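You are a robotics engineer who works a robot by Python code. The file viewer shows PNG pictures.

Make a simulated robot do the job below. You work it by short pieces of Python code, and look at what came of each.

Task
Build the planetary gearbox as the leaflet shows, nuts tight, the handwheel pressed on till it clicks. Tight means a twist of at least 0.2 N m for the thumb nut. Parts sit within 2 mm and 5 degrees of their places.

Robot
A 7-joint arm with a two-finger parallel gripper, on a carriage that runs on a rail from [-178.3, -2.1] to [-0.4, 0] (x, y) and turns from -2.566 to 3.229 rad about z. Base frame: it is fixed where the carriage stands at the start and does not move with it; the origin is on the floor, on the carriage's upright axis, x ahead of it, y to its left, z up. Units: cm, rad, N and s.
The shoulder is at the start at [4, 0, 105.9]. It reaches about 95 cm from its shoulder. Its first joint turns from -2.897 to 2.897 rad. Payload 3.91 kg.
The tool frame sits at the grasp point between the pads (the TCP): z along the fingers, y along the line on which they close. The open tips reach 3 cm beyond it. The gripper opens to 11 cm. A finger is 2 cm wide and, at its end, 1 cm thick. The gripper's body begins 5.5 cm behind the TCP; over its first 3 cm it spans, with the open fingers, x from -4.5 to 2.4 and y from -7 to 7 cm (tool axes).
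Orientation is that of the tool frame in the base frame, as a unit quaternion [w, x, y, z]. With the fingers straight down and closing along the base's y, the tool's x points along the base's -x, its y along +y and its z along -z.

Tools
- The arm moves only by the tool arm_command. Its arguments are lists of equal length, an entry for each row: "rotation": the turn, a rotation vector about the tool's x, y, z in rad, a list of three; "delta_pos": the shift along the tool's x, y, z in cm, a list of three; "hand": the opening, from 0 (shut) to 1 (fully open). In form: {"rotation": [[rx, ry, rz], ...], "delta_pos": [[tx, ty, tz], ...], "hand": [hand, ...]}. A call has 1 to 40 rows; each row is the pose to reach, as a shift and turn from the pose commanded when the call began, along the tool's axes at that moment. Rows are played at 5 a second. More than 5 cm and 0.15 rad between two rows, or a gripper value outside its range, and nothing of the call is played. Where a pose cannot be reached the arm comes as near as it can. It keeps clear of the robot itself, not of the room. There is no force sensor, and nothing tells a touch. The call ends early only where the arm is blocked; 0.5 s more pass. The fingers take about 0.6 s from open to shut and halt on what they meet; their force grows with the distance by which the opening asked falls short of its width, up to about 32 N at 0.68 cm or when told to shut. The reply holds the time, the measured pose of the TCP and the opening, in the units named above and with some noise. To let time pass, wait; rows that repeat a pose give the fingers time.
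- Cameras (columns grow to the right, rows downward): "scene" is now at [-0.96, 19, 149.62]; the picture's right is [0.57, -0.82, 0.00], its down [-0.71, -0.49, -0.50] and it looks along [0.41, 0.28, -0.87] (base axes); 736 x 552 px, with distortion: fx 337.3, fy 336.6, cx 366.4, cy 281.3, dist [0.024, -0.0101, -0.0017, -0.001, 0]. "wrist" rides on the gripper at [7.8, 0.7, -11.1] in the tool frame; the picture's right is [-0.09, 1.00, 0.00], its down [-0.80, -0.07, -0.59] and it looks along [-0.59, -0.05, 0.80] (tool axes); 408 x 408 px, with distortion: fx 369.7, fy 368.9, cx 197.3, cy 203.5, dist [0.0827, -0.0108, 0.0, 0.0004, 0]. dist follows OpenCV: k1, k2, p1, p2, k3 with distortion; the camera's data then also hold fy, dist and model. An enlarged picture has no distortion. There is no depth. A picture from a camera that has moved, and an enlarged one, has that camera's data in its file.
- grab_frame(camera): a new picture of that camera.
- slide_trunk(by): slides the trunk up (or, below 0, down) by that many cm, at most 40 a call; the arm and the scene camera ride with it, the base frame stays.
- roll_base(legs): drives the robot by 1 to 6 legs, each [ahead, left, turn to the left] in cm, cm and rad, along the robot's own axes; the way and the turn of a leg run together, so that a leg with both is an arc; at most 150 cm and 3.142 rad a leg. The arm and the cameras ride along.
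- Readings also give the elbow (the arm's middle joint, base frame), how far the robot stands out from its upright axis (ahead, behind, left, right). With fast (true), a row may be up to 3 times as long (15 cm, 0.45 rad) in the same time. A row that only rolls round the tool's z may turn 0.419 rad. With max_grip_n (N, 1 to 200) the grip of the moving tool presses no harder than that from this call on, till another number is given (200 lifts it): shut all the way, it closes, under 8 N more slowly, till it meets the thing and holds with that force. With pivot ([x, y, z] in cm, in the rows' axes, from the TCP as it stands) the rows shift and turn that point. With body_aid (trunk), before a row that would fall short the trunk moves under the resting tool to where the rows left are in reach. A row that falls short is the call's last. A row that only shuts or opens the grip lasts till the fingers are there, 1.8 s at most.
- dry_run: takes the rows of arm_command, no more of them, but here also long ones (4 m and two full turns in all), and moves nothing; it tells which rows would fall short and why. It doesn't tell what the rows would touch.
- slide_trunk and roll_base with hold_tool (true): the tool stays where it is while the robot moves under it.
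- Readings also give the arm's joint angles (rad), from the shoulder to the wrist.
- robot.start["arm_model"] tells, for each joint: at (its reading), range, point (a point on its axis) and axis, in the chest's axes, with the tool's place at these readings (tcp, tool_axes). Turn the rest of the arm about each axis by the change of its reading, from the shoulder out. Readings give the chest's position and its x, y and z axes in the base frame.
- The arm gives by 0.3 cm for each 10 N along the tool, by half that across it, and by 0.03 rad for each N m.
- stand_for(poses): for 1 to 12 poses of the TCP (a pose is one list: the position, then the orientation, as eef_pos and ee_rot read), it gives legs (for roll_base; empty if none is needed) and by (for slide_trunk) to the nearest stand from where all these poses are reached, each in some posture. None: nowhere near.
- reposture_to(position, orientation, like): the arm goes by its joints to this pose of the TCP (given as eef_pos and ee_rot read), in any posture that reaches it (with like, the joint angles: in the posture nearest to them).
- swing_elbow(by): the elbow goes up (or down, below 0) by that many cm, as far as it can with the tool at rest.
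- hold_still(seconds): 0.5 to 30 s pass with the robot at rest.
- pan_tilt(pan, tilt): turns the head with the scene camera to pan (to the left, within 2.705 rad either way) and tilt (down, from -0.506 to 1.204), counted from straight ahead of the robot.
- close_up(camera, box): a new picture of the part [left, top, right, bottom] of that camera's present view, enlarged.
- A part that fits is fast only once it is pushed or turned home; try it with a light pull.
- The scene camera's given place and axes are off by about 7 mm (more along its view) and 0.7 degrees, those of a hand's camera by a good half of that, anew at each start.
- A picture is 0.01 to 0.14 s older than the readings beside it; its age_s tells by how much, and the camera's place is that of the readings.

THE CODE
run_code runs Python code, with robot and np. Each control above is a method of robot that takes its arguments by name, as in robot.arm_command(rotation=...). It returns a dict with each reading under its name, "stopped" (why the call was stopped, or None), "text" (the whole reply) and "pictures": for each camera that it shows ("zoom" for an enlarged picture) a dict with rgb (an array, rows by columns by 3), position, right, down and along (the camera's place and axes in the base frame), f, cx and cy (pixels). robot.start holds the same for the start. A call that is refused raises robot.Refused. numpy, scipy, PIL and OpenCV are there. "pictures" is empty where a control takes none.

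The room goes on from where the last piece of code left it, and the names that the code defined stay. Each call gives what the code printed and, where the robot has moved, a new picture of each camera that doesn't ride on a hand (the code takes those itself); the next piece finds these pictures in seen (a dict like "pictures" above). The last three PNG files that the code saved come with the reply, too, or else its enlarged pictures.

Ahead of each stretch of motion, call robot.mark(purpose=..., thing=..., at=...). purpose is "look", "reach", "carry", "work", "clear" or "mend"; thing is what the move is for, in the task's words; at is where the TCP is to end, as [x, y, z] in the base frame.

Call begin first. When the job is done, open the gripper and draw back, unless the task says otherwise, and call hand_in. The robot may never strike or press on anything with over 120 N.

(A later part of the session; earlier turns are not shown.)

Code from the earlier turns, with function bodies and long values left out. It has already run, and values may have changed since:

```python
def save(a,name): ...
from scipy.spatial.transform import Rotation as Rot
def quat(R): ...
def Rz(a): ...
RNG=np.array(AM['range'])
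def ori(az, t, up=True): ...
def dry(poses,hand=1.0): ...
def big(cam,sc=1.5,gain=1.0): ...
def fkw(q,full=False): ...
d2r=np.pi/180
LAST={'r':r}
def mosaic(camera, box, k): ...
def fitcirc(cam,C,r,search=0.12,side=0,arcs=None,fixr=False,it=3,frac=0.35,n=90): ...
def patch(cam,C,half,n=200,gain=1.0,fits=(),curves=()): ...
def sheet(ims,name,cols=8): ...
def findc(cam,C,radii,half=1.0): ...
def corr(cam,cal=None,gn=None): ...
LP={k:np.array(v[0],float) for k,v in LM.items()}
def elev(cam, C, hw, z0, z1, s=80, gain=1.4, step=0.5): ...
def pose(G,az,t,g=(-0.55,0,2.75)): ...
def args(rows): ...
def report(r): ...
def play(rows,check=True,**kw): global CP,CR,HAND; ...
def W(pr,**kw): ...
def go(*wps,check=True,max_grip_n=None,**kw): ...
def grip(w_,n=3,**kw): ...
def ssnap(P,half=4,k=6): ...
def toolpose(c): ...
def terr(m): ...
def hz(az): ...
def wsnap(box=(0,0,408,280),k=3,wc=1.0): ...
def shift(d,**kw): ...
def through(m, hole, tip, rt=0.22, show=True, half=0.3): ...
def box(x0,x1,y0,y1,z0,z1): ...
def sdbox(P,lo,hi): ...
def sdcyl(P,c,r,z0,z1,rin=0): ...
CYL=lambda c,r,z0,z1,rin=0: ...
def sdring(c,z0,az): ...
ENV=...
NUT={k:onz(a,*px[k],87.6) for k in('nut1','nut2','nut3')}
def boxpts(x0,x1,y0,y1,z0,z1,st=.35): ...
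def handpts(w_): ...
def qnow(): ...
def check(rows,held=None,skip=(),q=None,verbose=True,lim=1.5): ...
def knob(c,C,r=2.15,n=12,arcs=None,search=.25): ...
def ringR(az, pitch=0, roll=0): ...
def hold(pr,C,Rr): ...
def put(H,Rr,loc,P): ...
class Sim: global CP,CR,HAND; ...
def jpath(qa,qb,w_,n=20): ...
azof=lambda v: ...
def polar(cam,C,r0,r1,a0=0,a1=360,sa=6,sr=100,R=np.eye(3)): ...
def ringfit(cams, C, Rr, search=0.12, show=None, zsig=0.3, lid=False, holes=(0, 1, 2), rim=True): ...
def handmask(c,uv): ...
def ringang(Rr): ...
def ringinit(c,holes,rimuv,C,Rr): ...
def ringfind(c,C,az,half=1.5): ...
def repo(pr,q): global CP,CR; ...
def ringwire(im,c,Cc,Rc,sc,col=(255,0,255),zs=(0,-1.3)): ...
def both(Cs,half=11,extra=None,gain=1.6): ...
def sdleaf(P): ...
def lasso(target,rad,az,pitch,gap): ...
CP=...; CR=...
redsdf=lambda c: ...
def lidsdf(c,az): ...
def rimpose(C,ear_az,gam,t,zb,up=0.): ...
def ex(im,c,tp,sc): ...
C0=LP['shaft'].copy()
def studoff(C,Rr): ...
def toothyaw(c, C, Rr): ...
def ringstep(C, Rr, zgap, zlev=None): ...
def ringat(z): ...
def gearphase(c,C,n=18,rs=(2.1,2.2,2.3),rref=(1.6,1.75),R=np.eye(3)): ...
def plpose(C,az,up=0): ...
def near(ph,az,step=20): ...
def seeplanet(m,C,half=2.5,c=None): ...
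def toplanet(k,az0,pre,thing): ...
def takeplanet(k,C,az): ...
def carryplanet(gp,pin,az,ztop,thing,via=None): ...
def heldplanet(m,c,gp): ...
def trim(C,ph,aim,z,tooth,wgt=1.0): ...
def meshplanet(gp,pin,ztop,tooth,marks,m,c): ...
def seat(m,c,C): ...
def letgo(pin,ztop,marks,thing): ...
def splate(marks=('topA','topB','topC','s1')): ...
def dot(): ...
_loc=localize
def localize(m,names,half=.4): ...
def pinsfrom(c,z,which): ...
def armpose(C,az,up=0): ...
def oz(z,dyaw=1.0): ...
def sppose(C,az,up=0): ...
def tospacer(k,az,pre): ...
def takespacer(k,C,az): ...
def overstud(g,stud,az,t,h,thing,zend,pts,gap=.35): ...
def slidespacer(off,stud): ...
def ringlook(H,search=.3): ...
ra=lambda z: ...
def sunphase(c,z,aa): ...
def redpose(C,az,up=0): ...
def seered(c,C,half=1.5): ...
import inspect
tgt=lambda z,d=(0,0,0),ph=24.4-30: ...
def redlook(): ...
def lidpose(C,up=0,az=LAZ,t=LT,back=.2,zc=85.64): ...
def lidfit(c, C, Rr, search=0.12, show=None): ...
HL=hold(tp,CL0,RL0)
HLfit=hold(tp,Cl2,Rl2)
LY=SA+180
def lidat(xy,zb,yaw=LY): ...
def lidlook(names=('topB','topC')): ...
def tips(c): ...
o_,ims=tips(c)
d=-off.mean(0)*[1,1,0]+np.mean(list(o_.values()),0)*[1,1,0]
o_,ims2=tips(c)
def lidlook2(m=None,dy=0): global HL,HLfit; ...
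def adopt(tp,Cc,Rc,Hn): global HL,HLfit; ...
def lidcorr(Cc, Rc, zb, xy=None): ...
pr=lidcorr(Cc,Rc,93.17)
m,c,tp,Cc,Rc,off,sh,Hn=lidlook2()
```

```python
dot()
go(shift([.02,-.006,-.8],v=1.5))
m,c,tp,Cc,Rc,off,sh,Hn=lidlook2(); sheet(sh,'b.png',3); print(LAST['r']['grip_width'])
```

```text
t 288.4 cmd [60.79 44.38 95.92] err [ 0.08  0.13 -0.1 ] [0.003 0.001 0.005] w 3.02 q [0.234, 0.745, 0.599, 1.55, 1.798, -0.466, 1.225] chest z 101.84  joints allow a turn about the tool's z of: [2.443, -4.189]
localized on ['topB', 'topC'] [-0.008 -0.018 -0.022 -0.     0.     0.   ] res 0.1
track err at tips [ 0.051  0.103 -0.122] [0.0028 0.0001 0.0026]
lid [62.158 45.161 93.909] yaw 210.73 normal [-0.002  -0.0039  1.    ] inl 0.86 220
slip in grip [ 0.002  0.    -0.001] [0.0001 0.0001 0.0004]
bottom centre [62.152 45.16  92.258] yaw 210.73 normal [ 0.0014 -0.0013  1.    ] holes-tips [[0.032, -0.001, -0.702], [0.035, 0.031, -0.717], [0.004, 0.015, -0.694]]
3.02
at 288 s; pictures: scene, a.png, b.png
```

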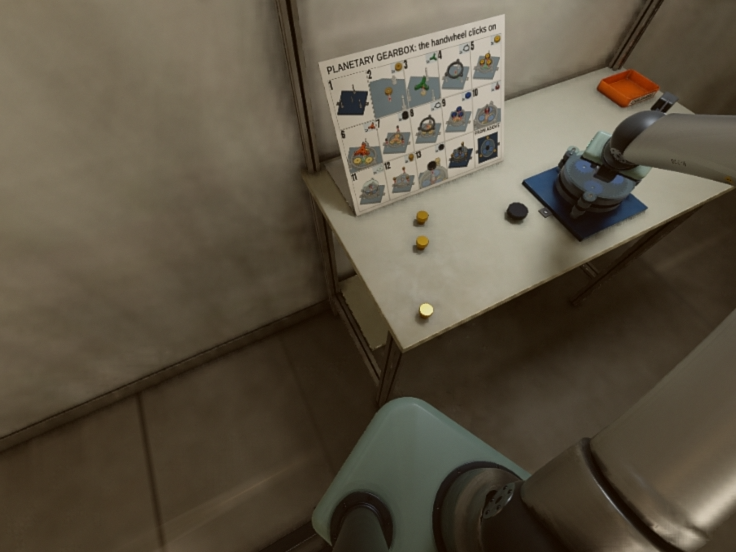

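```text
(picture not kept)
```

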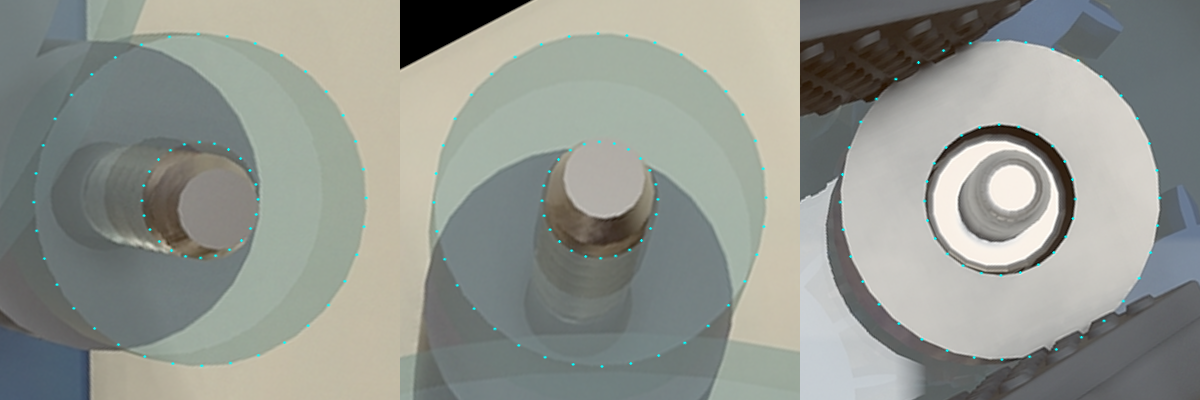

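```python
go(shift([-.02,-.012,-.72],v=1.5))
m,c,tp,Cc,Rc,off,sh,Hn=lidlook2(); print(LAST['r']['grip_width'])
ims=[]; SN={}
for k in ('nut1','nut2','nut3'):
    s=ssnap(NUT[k]-[0,0,1],3.0); SN[k]=s; ims.append(big(s,.6,1.4))
sheet(ims,'a.png',3)
s=mosaic('scene',[380,135,505,205],6); save(big(s,1.6,1.3),'b.png')
```

```text
t 289.3 cmd [60.77 44.36 95.2 ] err [-0.05 -0.    0.14] [0.006 0.002 0.002] w 3.01 q [0.223, 0.747, 0.581, 1.559, 1.772, -0.456, 1.262] chest z 101.84  joints allow a turn about the tool's z of: [2.443, -4.189]
localized on ['topB', 'topC'] [ 0.033  0.009  0.018  0.    -0.001 -0.   ] res 0.0
track err at tips [0.007 0.052 0.1  ] [ 0.0066  0.0002 -0.0014]
lid [62.089 45.095 93.421] yaw 210.87 normal [-0.0149 -0.0212  0.9997] inl 0.82 197
slip in grip [ 0.005  0.002 -0.013] [ 0.0135 -0.0129  0.0069]
bottom centre [62.105 45.123 91.771] yaw 210.87 normal [-0.0115 -0.0186  0.9998] holes-tips [[-0.003, -0.055, -1.355], [-0.001, 0.012, -1.181], [-0.065, -0.024, -1.04]]
3.01
at 289 s; pictures: scene, a.png, b.png
```

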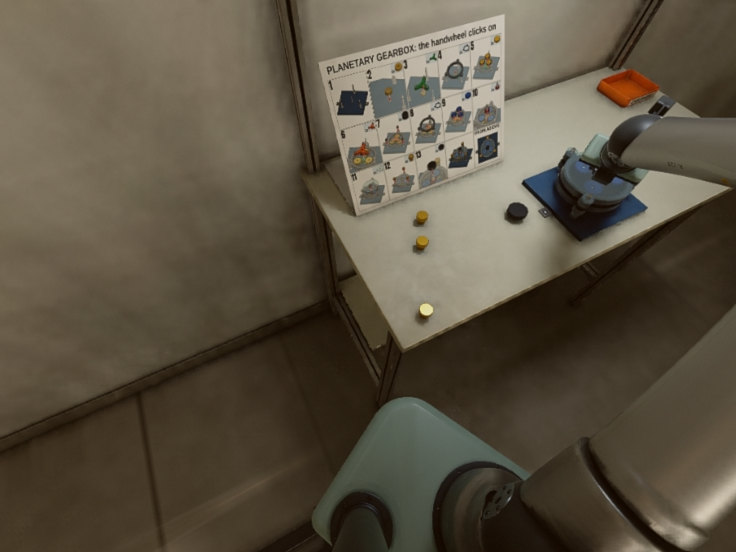

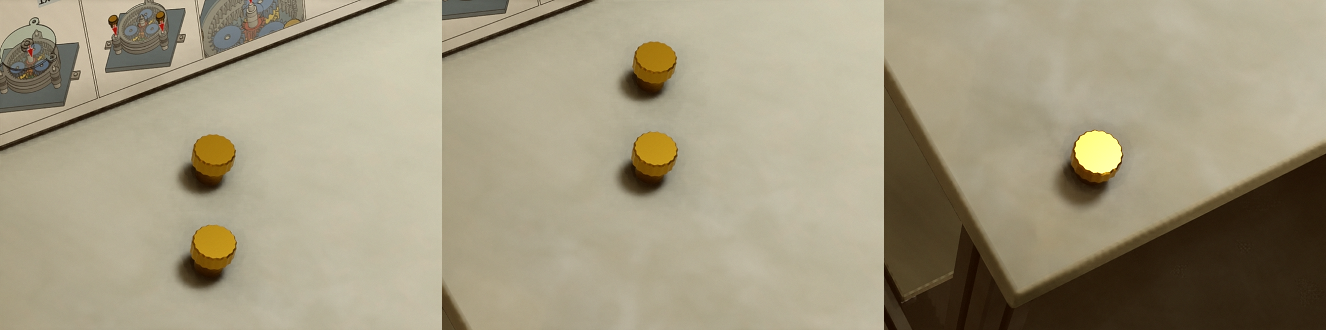

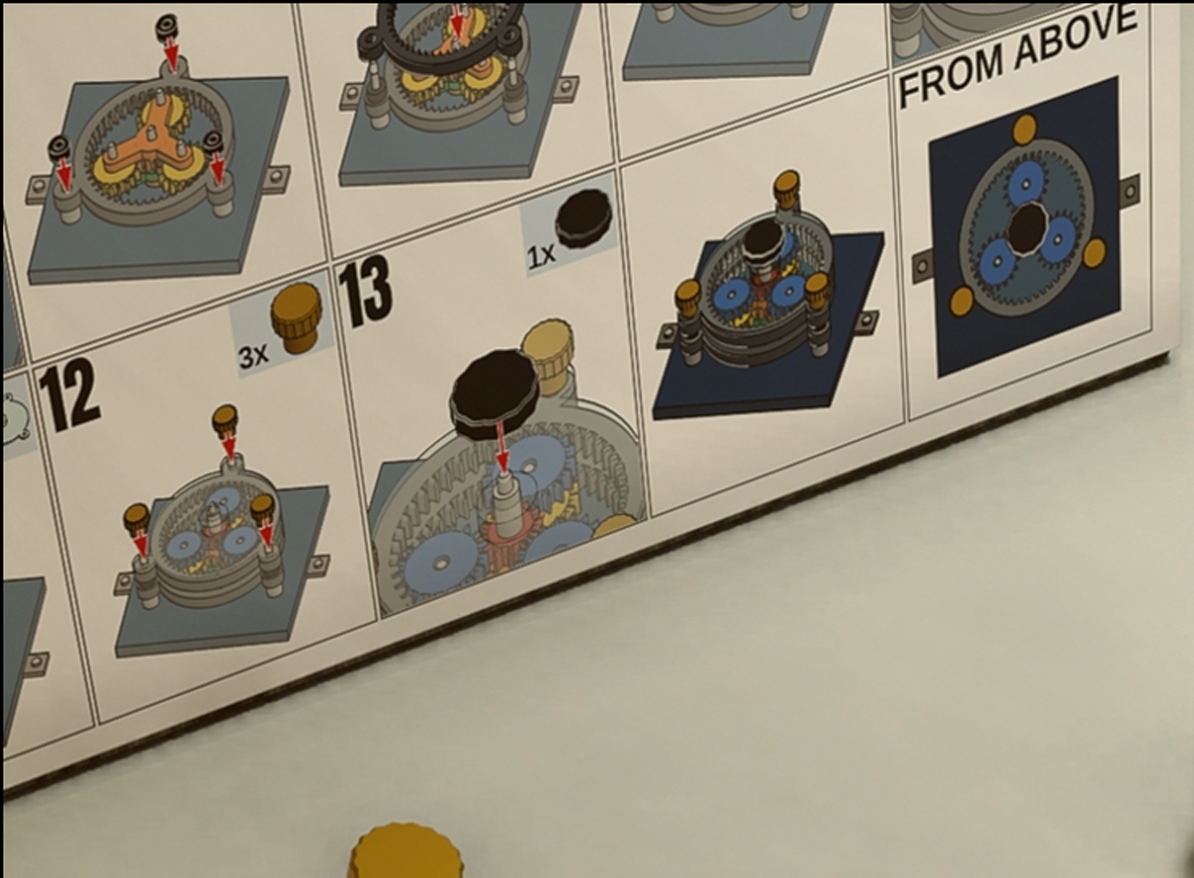

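```python
sheet(sh,'b.png',3); save(big(m,1,1.2),'a.png')
s=ssnap(np.r_[C0[:2],92],10); save(big(s,1.5,1.6),'c.png')
```

```text
at 289 s; pictures: b.png, a.png, c.png
```

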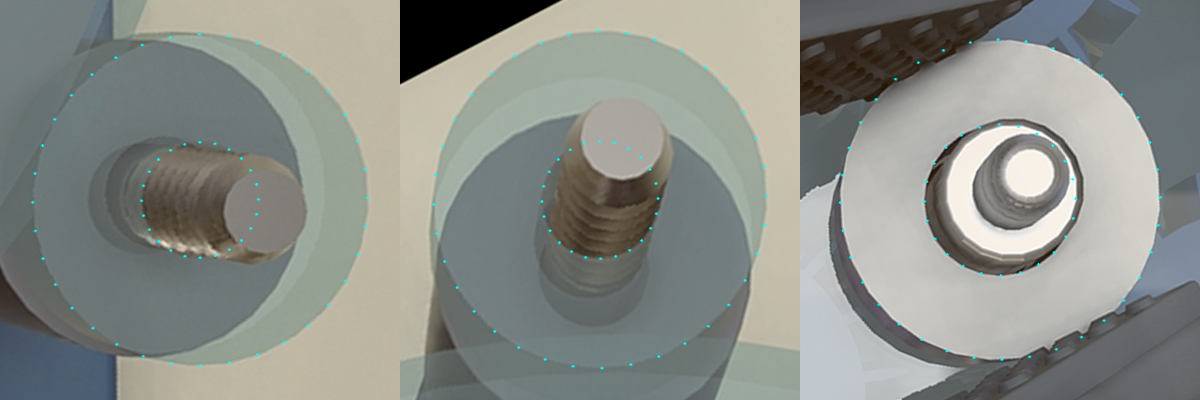

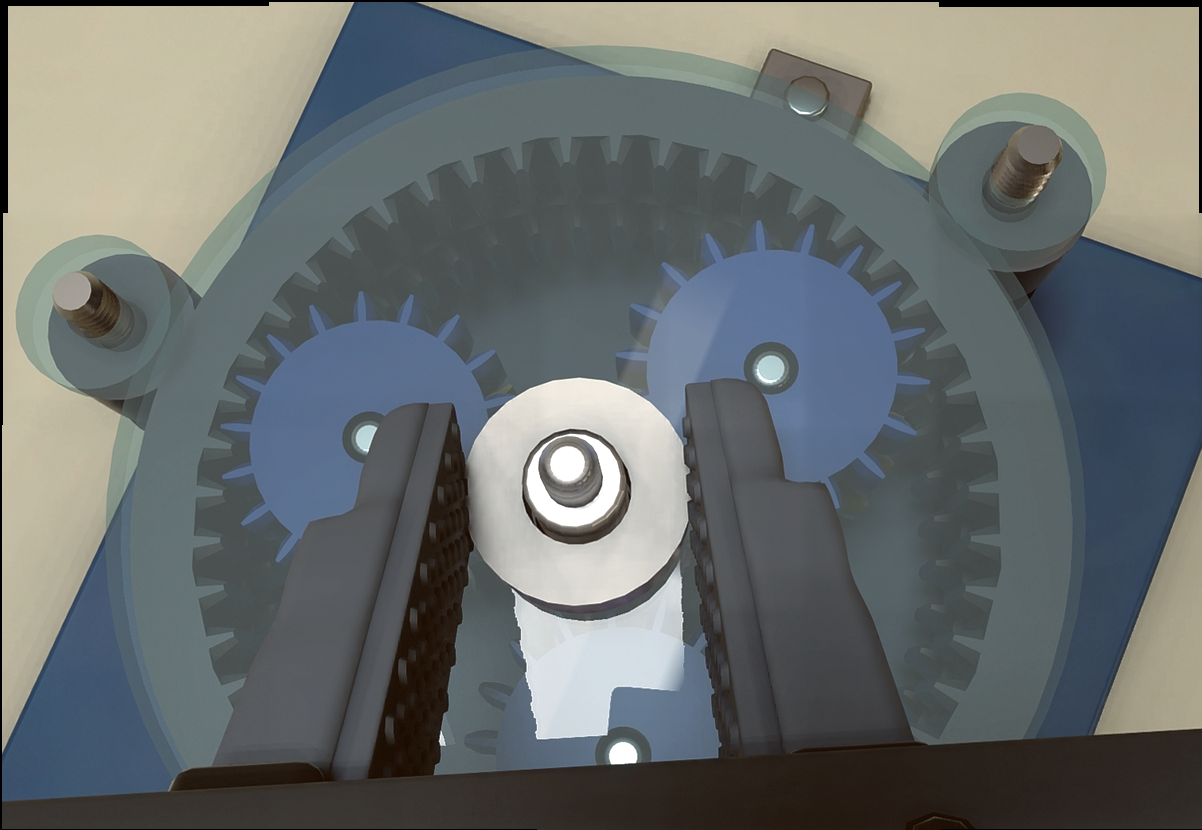

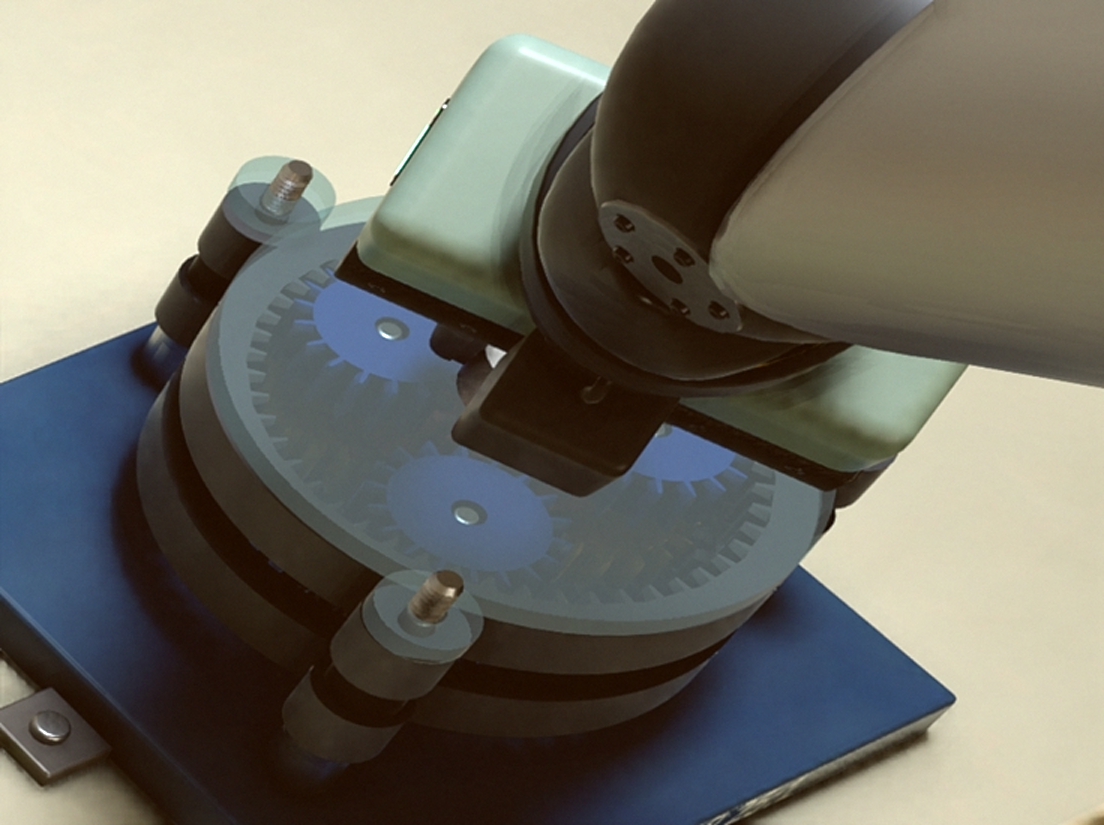

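```python
robot.mark(purpose='clear',thing='lid',at=CP.tolist())
grip(4.6,3)
m=wsnap(); c=localize(m,['topB','topC']); sh=[]
Cf,Rf=lidfit(c,np.r_[C0[:2],93.2],Rz(LY*d2r),.2,show=sh); sheet(sh,'b.png',3)
s=ssnap(np.r_[C0[:2],92],10); save(big(s,1.5,1.6),'c.png')
```

```text
t 290.3 cmd [60.77 44.36 95.2 ] err [-0.12  0.13  0.04] [-0.001  0.004  0.002] w 4.64 q [0.223, 0.75, 0.586, 1.553, 1.784, -0.468, 1.248] chest z 101.84  joints allow a turn about the tool's z of: [2.443, -4.189]
localized on ['topB', 'topC'] [-0.012 -0.032  0.014 -0.     0.    -0.001] res 0.1
lid [62.086 45.091 93.39 ] yaw 210.75 normal [-0.0071 -0.0245  0.9997] inl 0.78 220
at 290 s; pictures: scene, b.png, c.png
```

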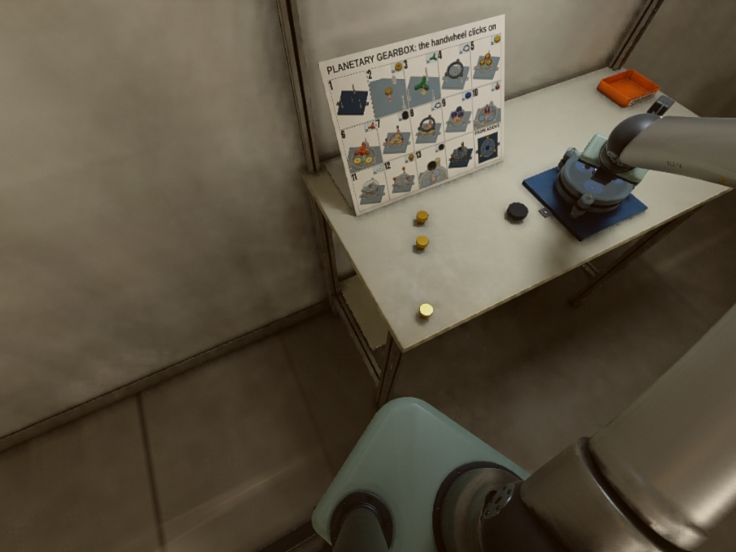

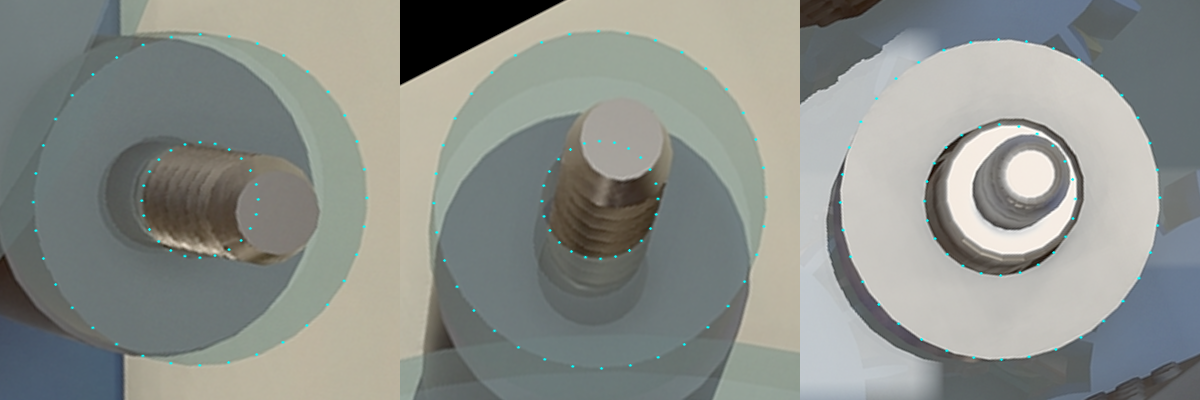

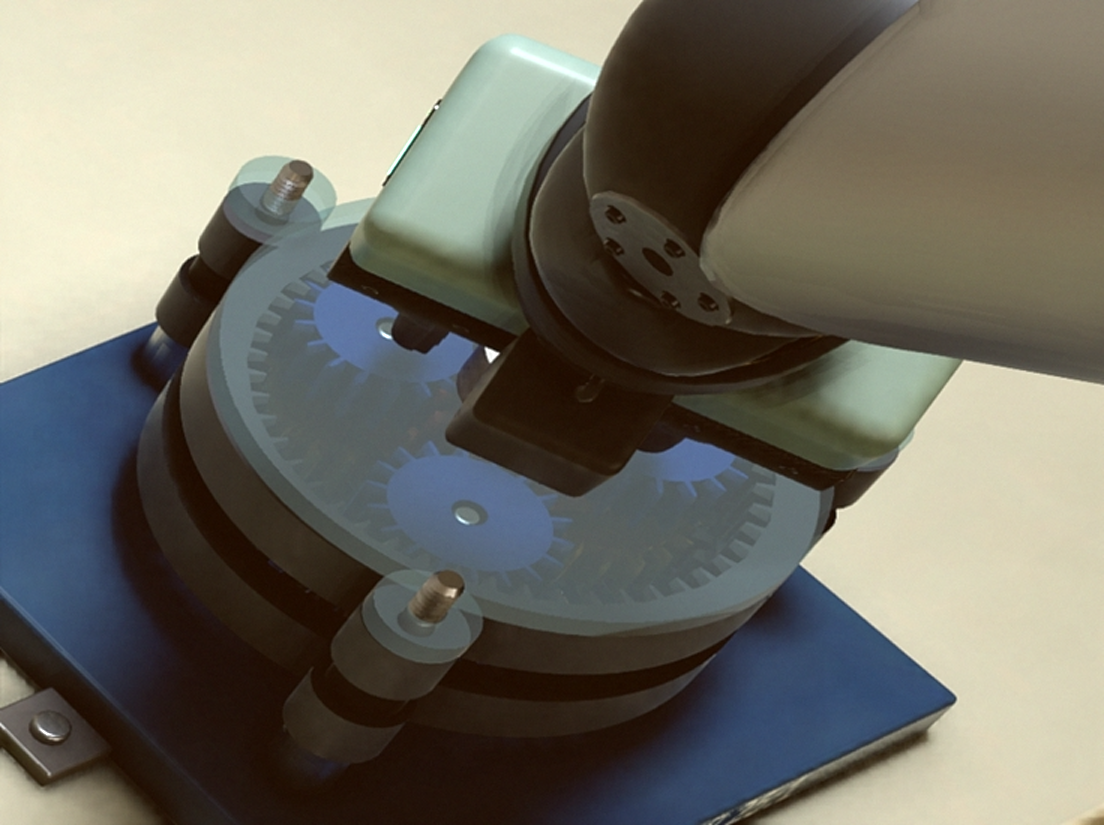

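```python
dot()
tp=toolpose(c); 
for s_ in (1,-1):
    P_=tp[0]+tp[1]@np.array([-1,s_*2.6,3]); n_=Rf[:,2]+[.003,.004,0]; Pl=Cf+[0,0,.02]-1.25*n_; print(s_,P_.round(2),'gap',((P_-Pl)@n_).round(3))
d=.22*hz(24)+[0,0,-.27]
robot.mark(purpose='mend',thing='lid',at=(CP+d).tolist())
go(shift(d,v=.8))
m=wsnap(); c=localize(m,['topB','topC']); sh=[]; terr(m)
Cf,Rf=lidfit(c,np.r_[C0[:2],93.25],Rz(LY*d2r),.2,show=sh); sheet(sh,'b.png',3)
```

```text
1 [63.02 42.77 92.32] gap 0.203
-1 [60.65 47.4  92.34] gap 0.134
t 291.1 cmd [60.97 44.45 94.93] err [-0.06  0.08  0.13] [-0.002  0.002 -0.001] w 4.64 q [0.222, 0.756, 0.585, 1.548, 1.78, -0.464, 1.248] chest z 101.84  joints allow a turn about the tool's z of: [2.443, -4.189]
localized on ['topB', 'topC'] [-0.01  -0.056  0.071 -0.    -0.    -0.001] res 0.2
track err at tips [-0.09   0.044  0.15 ] [ 0.0006  0.0019 -0.0018]
lid [62.084 45.092 93.379] yaw 210.74 normal [-0.0089 -0.0251  0.9996] inl 0.79 213
at 291 s; pictures: scene, a.png, b.png
```

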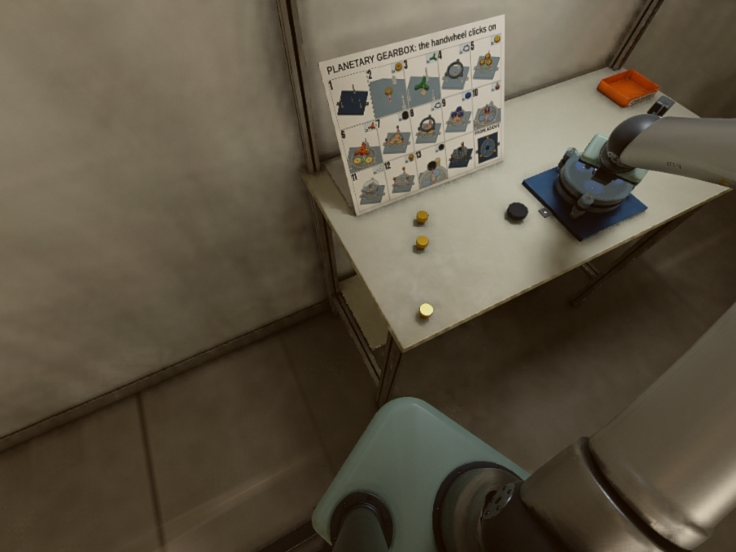

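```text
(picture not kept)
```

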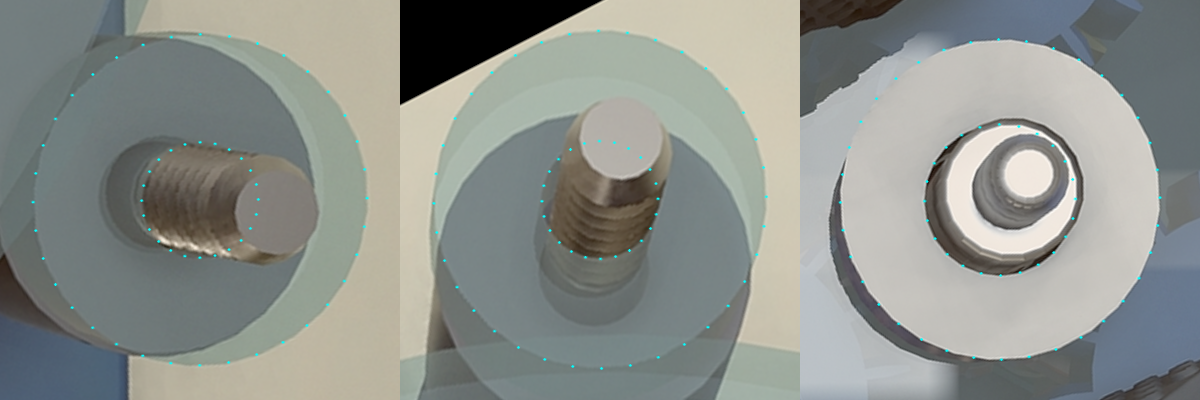

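```python
tp=toolpose(c); 
for s_ in (1,-1):
    P_=tp[0]+tp[1]@np.array([-1,s_*2.6,3]); n_=Rf[:,2]+[.003,.004,0]; Pl=Cf+[0,0,.02]-1.25*n_; print(s_,P_.round(2),'gap',((P_-Pl)@n_).round(3))
print('hub in tool frame',(tp[1].T@(Cf-tp[0])).round(3),'was',HLfit[0].round(3))
ims=[]
for k in 'AC':
    s=ssnap(LP['top'+k]-[0,0,1],1.5); cs=corr(s); ims.append(elev(cs,LP['top'+k],1.8,89.5,94,s=140,gain=1.6,step=.25))
for k in 'BC':
    ims.append(elev(c,LP['top'+k],1.2,89.5,94,s=140,gain=1.2,step=.25))
save(np.hstack(ims),'a.png')
```

```text
1 [63.23 42.8  92.2 ] gap 0.09
-1 [60.86 47.43 92.22] gap 0.028
hub in tool frame [-0.184  0.028  2.16 ] was [-0.21   0.001  2.394]
at 291 s; pictures: a.png
```

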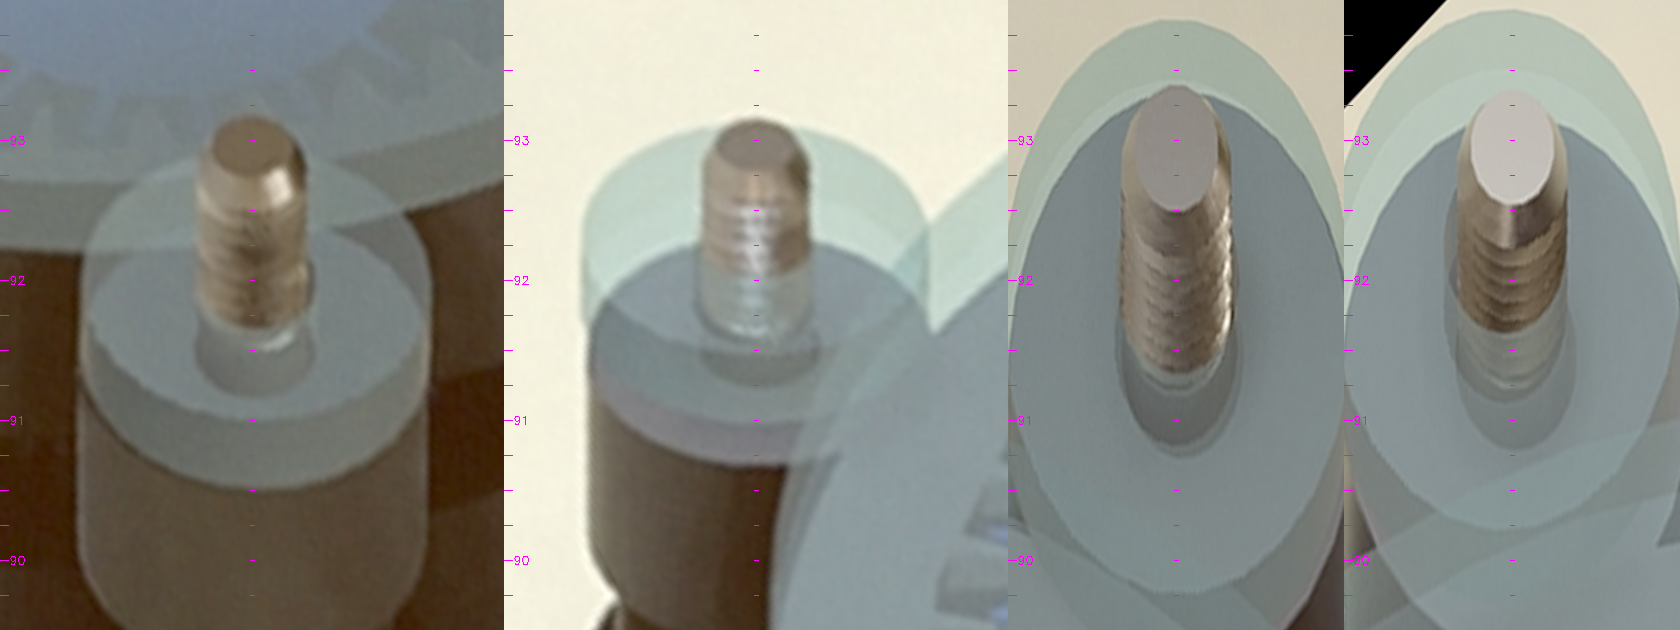

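```python
dot()
robot.mark(purpose='mend',thing='lid',at=(CP+[0,0,.1]).tolist())
play([(CP+[0,0,.1],CR,4.6),(CP+[0,0,.12],CR,0)],False); grip(0,3)
def lidnow(z=93.3):
    m=wsnap(); c=localize(m,['topB','topC']); sh=[]; terr(m)
    Cf,Rf=lidfit(c,np.r_[C0[:2],z],Rz(LY*d2r),.2,show=sh)
    Rc=Rot.from_rotvec([-.003,.0035,0]).as_matrix()@Rf; Cc=Cf+[-.006,-.004,.02]
    off=[Cc+Rc@(8.29*hz(120*i)-[0,0,1.67])-np.r_[LP['top'+k][:2],0] for i,k in enumerate('ABC')]
    print('bottom centre',(Cc+Rc@[0,0,-1.67]).round(3),'normal',Rc[:,2].round(4),'ears',np.round(off,3).tolist()); return m,c,Cc,Rc,sh
m,c,Cc,Rc,sh=lidnow(); sheet(sh,'b.png',3)
```

```text
t 292.5 cmd [60.97 44.45 95.05] err [-0.05 -0.05  0.08] [-0.001  0.005 -0.   ] w 2.99 q [0.225, 0.757, 0.586, 1.546, 1.784, -0.463, 1.243] chest z 101.84  joints allow a turn about the tool's z of: [2.443, -4.189]
t 293.2 cmd [60.97 44.45 95.05] err [-0.05 -0.05  0.09] [-0.001  0.005 -0.   ] w 2.99 q [0.225, 0.757, 0.586, 1.546, 1.784, -0.463, 1.243] chest z 101.84  joints allow a turn about the tool's z of: [2.443, -4.189]
localized on ['topB', 'topC'] [ 0.001  0.002 -0.028  0.     0.    -0.001] res 0.2
track err at tips [-0.007  0.025 -0.003] [-0.0005  0.005  -0.0017]
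lid [62.133 45.091 93.317] yaw 210.57 normal [-0.0007 -0.0021  1.    ] inl 0.77 209
bottom centre [62.123 45.086 91.667] normal [0.0028 0.0009 1.    ] ears [[-0.008, -0.056, 91.69], [-0.005, -0.063, 91.651], [-0.003, -0.059, 91.66]]
at 293 s; pictures: scene, a.png, b.png
```

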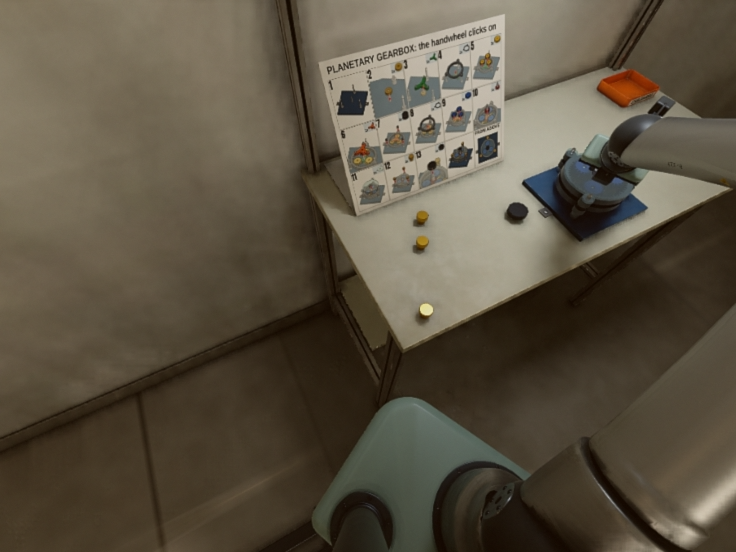

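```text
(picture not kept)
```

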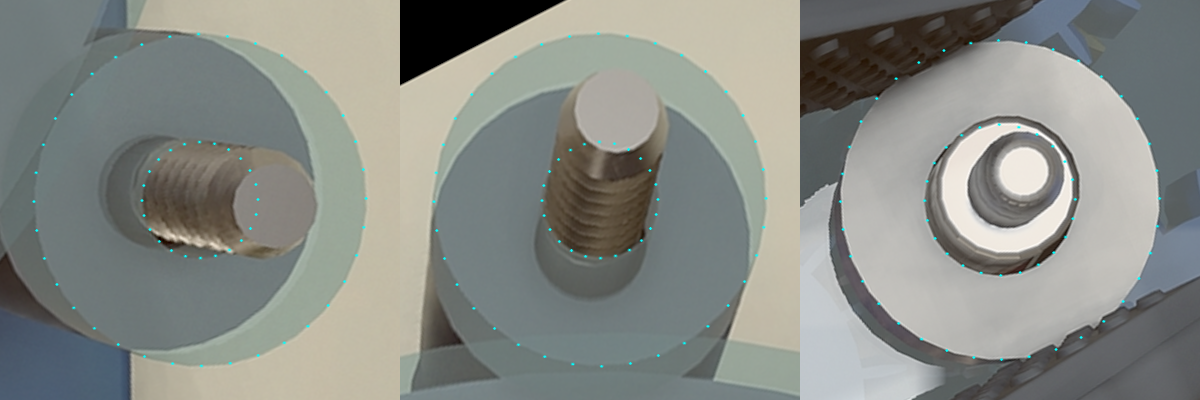

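```python
dot()
robot.mark(purpose='clear',thing='lid',at=CP.tolist())
grip(4.6,3)
m,c,Cc,Rc,sh=lidnow(); sheet(sh,'b.png',3)
ims=[]
for k in 'AC':
    s=ssnap(LP['top'+k]-[0,0,1],1.5); cs=corr(s); ims.append(elev(cs,LP['top'+k],1.8,89.5,94,s=140,gain=1.6,step=.25))
save(np.hstack(ims),'a.png')
```

```text
t 294.2 cmd [60.97 44.45 95.05] err [-0.04  0.01  0.1 ] [-0.002 -0.003  0.003] w 4.61 q [0.22, 0.752, 0.578, 1.553, 1.772, -0.463, 1.257] chest z 101.84  joints allow a turn about the tool's z of: [2.443, -4.189]
localized on ['topB', 'topC'] [-0.037 -0.044  0.042 -0.     0.    -0.   ] res 0.1
track err at tips [-0.05  -0.065  0.093] [-0.0039 -0.0033 -0.0019]
lid [62.129 45.127 93.229] yaw 210.47 normal [-0.0028 -0.0013  1.    ] inl 0.77 234
bottom centre [62.122 45.12  91.579] normal [0.0007 0.0017 1.    ] ears [[-0.016, -0.009, 91.591], [-0.013, -0.041, 91.581], [0.011, -0.025, 91.565]]
at 294 s; pictures: scene, b.png, a.png
```

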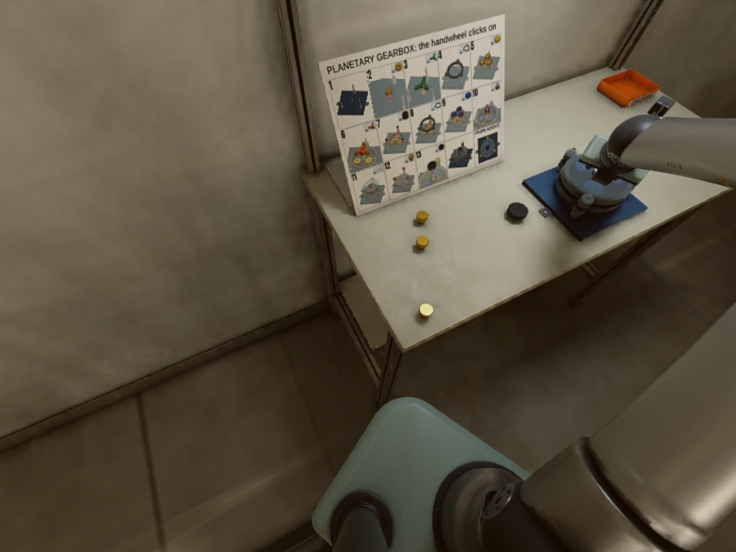

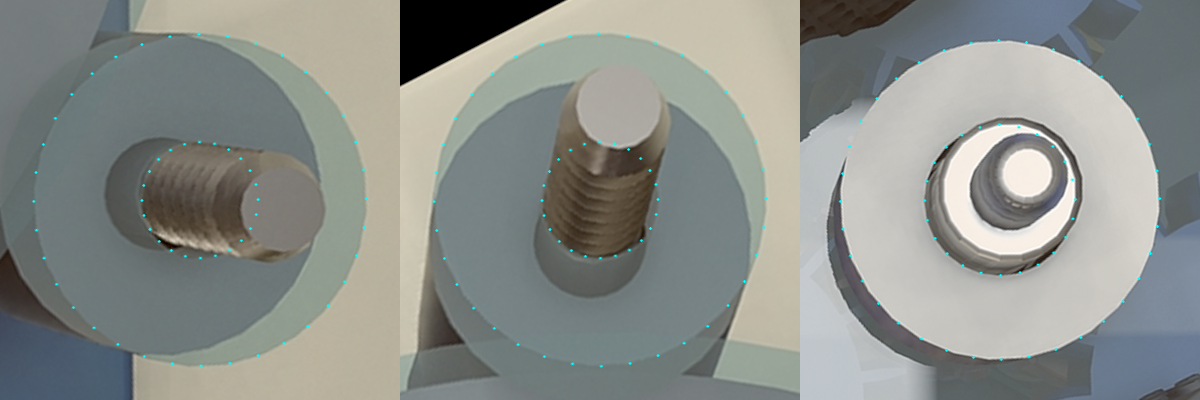

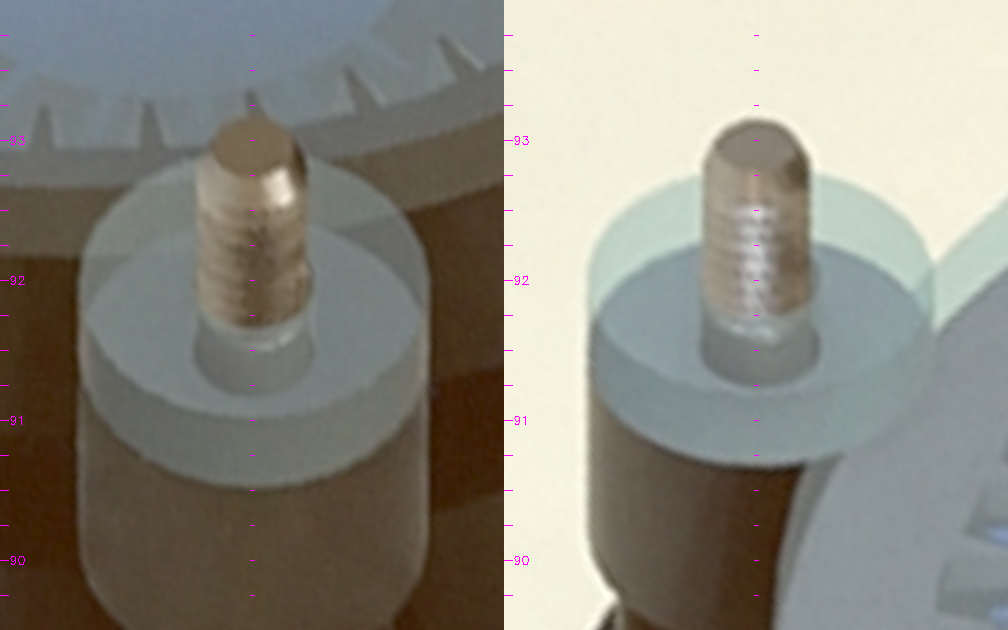

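```python
ENV['lid']=(lambda fs:(lambda P:np.min([f(P) for f in fs],0)))([CYL(C0,7.32,91.5,91.98),CYL(C0,1.6,91.5,93.23)]+[CYL(LP['top'+k],1.25,91.5,91.98) for k in 'ABC'])
ims=[]; ims2=[]
for k in ('nut1','nut2','nut3'):
    s=ssnap(NUT[k]-[0,0,1],2.0); SN[k]=s; cs=corr(s); Q=findc(cs,NUT[k],[1.4],.8); F=fitcirc(cs,Q,1.4,.2,side=-1); print(k,F['C'].round(2),F['r'].round(3),F['inl'])
    ims.append(elev(cs,F['C'],2.2,83.5,90,s=90,gain=1.5,step=.25)); ims2.append(patch(cs,F['C'],2.2,396,1.3,[F]))
save(np.vstack([np.hstack(ims),np.hstack([i[:,:ims[0].shape[1]] for i in ims2])]),'a.png')
print(RNG.round(2)); print(LAST['r']['text'])
for k in 'ABC':
    p=np.r_[LP['top'+k][:2],96.5]; print(k,robot.stand_for(poses=[p.tolist()+quat(ori(35*d2r,0))])['text'])
```

```text
nut1 [23.63 55.21 87.6 ] 1.225 0.7444444444444445
nut2 [20.02 49.11 87.6 ] 1.221 0.9444444444444444
nut3 [12.38 34.88 87.6 ] 1.22 1.0
[[-2.86  2.86]
 [-1.47  2.06]
 [-2.57  2.57]
 [ 0.03  2.57]
 [-2.86  2.86]
 [-2.01  2.01]
 [-3.    3.  ]]
t: 294.2
eef_pos: [60.93, 44.46, 95.15]
ee_rot: [-0.087, 0.903, 0.22, 0.358]
grip_width: 4.61
joint angles: [0.22, 0.752, 0.578, 1.553, 1.772, -0.463, 1.257]
elbow: [30.02, 11.76, 127.35]
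joints allow a turn about the tool's z of: [2.443, -4.189]
trunk travel left (down, up): [-46.3, 12.7]
robot x, y, heading: [0.41, 0.05, 0.511]
stands out: [77.6, 180.9, 105.6, 20.9]
chest position: [0.11, 0.13, 101.84]
chest axes: [[0.873, 0.4877, 0.0], [-0.4877, 0.873, 0.0], [0.0, 0.0, 1.0]]
head pan, tilt: [0.604, 1.052]
A legs: []
by: 10.0
B legs: None
by: None
C legs: None
by: None
at 294 s; pictures: scene, a.png
```

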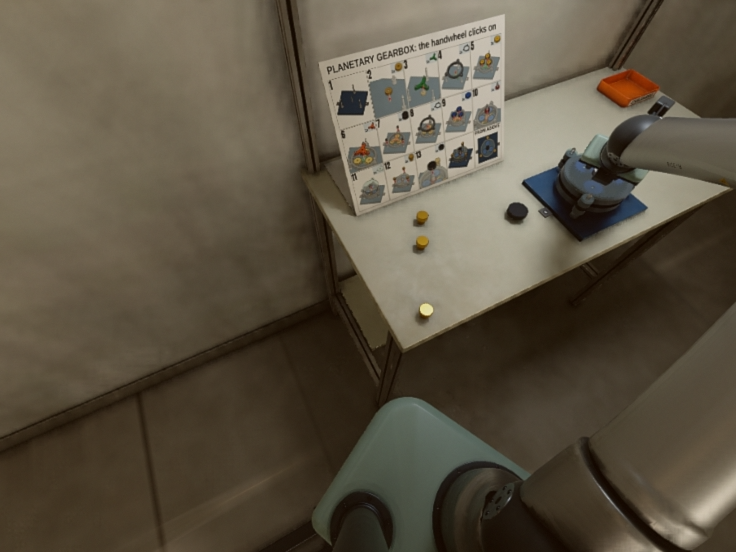

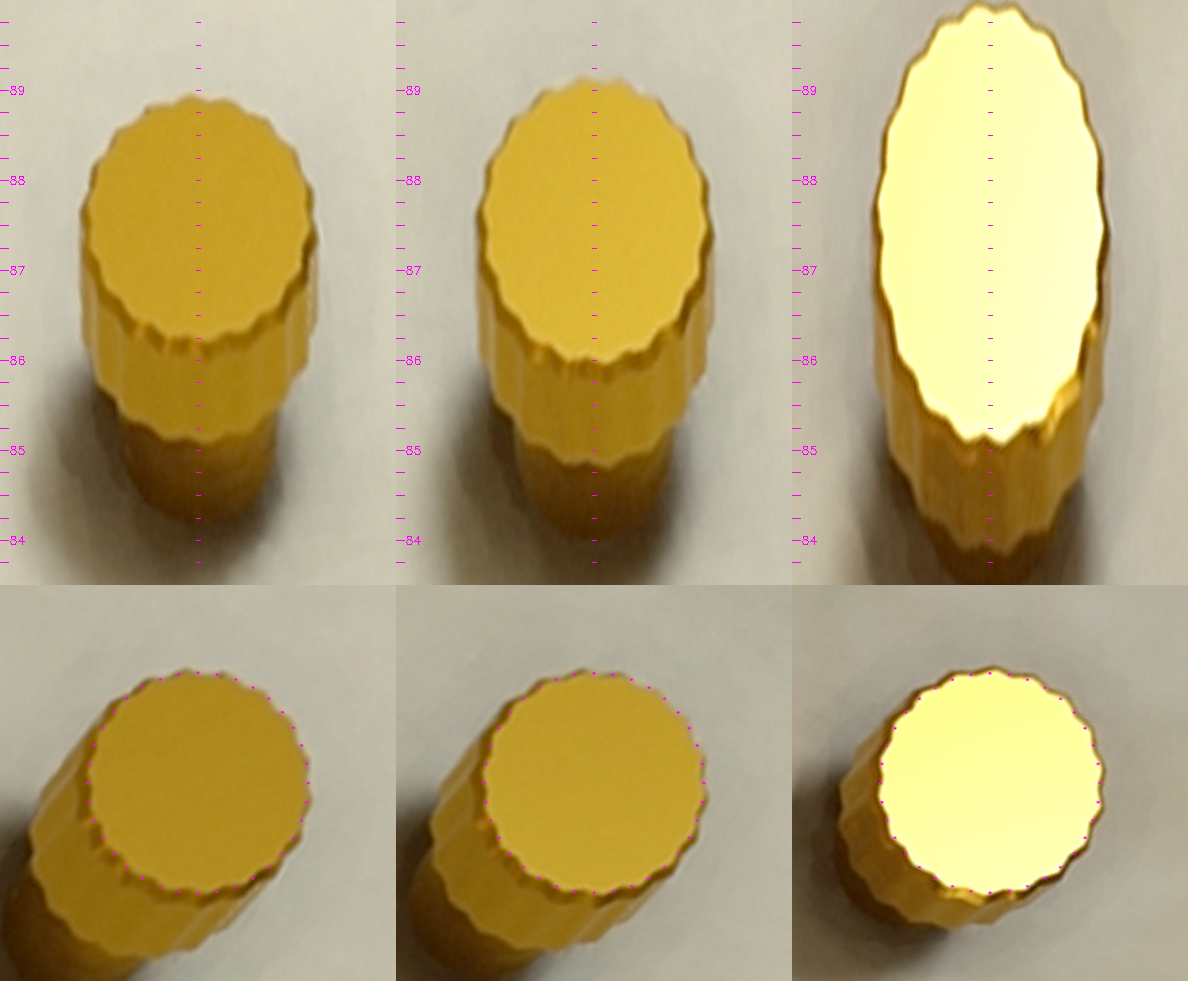

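```python
dot()
ZN=87.46
for k in ('nut1','nut2','nut3'):
    cs=corr(SN[k]); Cn,r_,amp,ph=knob(cs,np.r_[fitcirc(cs,findc(cs,NUT[k],[1.22],.8),1.22,.12,side=-1)['C']],1.22,18,search=.12); F=fitcirc(cs,findc(cs,NUT[k],[1.22],.8),1.22,.12,side=-1)
    o=cs['position']; NUT[k]=o+(F['C']-o)*(ZN-o[2])/(F['C'][2]-o[2]); ENV[k]=CYL(NUT[k].copy(),1.32,85,ZN); print(k,NUT[k].round(2))
robot.mark(purpose='clear',thing='lid',at=(CP+[0,0,12]).tolist())
z0=LAST['r']['chest position'][2]
r=robot.slide_trunk(by=12); LAST['r']=r; dz=r['chest position'][2]-z0; CP=CP+[0,0,dz]; print(dz); report(r); print(r['text'])
print(fkw(qnow())[0], fkw(qnow(),True)[2][1])
```

```text
nut1 [23.72 55.32 87.46]
nut2 [20.09 49.19 87.46]
nut3 [12.43 34.92 87.46]
11.86999999999999
t 296.2 cmd [ 60.97  44.45 106.92] err [-0.14 -0.14  0.13] [-0.002 -0.003  0.003] w 4.61 q [0.227, 0.757, 0.592, 1.555, 1.754, -0.468, 1.267] chest z 113.71 
t: 296.2
eef_pos: [60.83, 44.31, 107.05]
ee_rot: [-0.087, 0.903, 0.22, 0.358]
grip_width: 4.61
joint angles: [0.227, 0.757, 0.592, 1.555, 1.754, -0.468, 1.267]
elbow: [30.15, 11.78, 139.26]
trunk travel left (down, up): [-58.3, 0.7]
robot x, y, heading: [0.41, 0.05, 0.511]
stands out: [77.6, 180.9, 105.6, 20.9]
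chest position: [0.18, -0.06, 113.71]
chest axes: [[0.873, 0.4877, 0.0001], [-0.4877, 0.873, 0.0], [-0.0001, 0.0, 1.0]]
head pan, tilt: [0.604, 1.052]
[ 60.76692443  44.3879538  106.91761293] [  3.49331877   1.94851841 113.71      ]
at 296 s; pictures: scene, a.png
```

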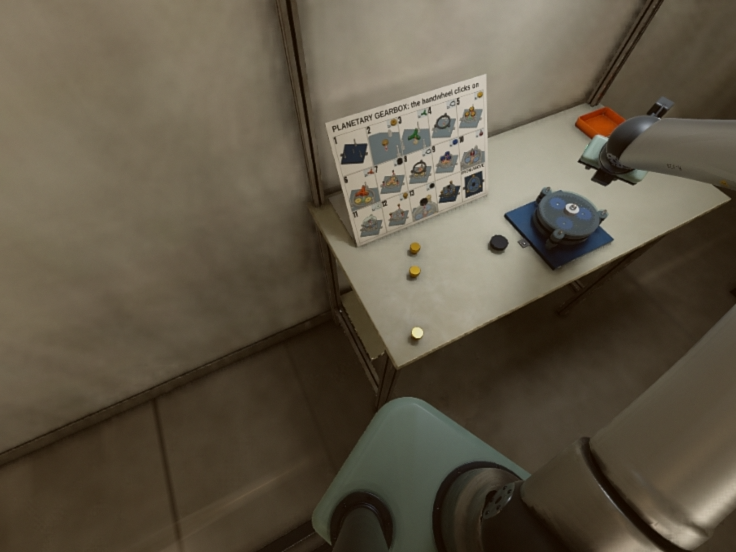

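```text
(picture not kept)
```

```python
m=wsnap((0,0,408,300),4); c=localize(m,['topA','topB','topC']); terr(m); M_TOP=m
pins=pinsfrom(c,91.3,dict(A=212.2,B=332.1,C=92.4))
Fp=fitcirc(c,np.array([62.12,45.14,94.72]),.223,.08,side=-1); print('pin',Fp['C'].round(3),Fp['r'])
s=ssnap(np.r_[C0[:2],92],10); cs=corr(s); S_TOP=s
for k in 'ABC':
    F=fitcirc(cs,findc(cs,LP['top'+k],[.3],.4),.3,.06,side=-1,fixr=True); print('scene',k,(F['C']-LP['top'+k]).round(3),F['inl'])
save(np.hstack([big(m,.5,1.2)[:552],big(s,1,1.5)[:552]]),'a.png')
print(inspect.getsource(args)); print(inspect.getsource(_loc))
GN_=(0,0,2.2)
def nutpose(xy,ztop,az,t,gz=2.15): return pose(np.r_[xy[0],xy[1],ztop-.55],az,t,(0,0,gz))
def dry(prs):
    rows=[(p,R,4.4) for p,R in prs]; return robot.dry_run(**args(rows))['text']
print(dry([nutpose(LP['topA'],97,30,0)]+[nutpose(LP['topA'],95,a,0) for a in (30,110,190)]))
print(dry([nutpose(LP['topA'],97,30,0)]+[nutpose(LP['topA'],95,a,0) for a in (30,-50,-130)]))
```

```text
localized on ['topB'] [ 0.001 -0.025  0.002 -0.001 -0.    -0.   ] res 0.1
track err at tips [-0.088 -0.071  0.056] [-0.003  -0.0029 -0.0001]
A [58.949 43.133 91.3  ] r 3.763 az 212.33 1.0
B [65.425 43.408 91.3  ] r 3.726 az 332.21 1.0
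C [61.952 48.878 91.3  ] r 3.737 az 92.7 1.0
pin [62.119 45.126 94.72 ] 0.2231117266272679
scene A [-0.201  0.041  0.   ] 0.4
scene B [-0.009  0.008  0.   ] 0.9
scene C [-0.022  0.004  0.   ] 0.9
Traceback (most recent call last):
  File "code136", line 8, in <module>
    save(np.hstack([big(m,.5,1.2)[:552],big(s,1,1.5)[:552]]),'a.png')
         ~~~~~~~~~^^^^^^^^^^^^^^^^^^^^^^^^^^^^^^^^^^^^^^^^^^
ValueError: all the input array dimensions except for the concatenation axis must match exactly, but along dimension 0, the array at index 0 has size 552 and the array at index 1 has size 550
at 296 s; pictures: 1798_zoom.png, 1799_zoom.png, 1802_zoom.png
```

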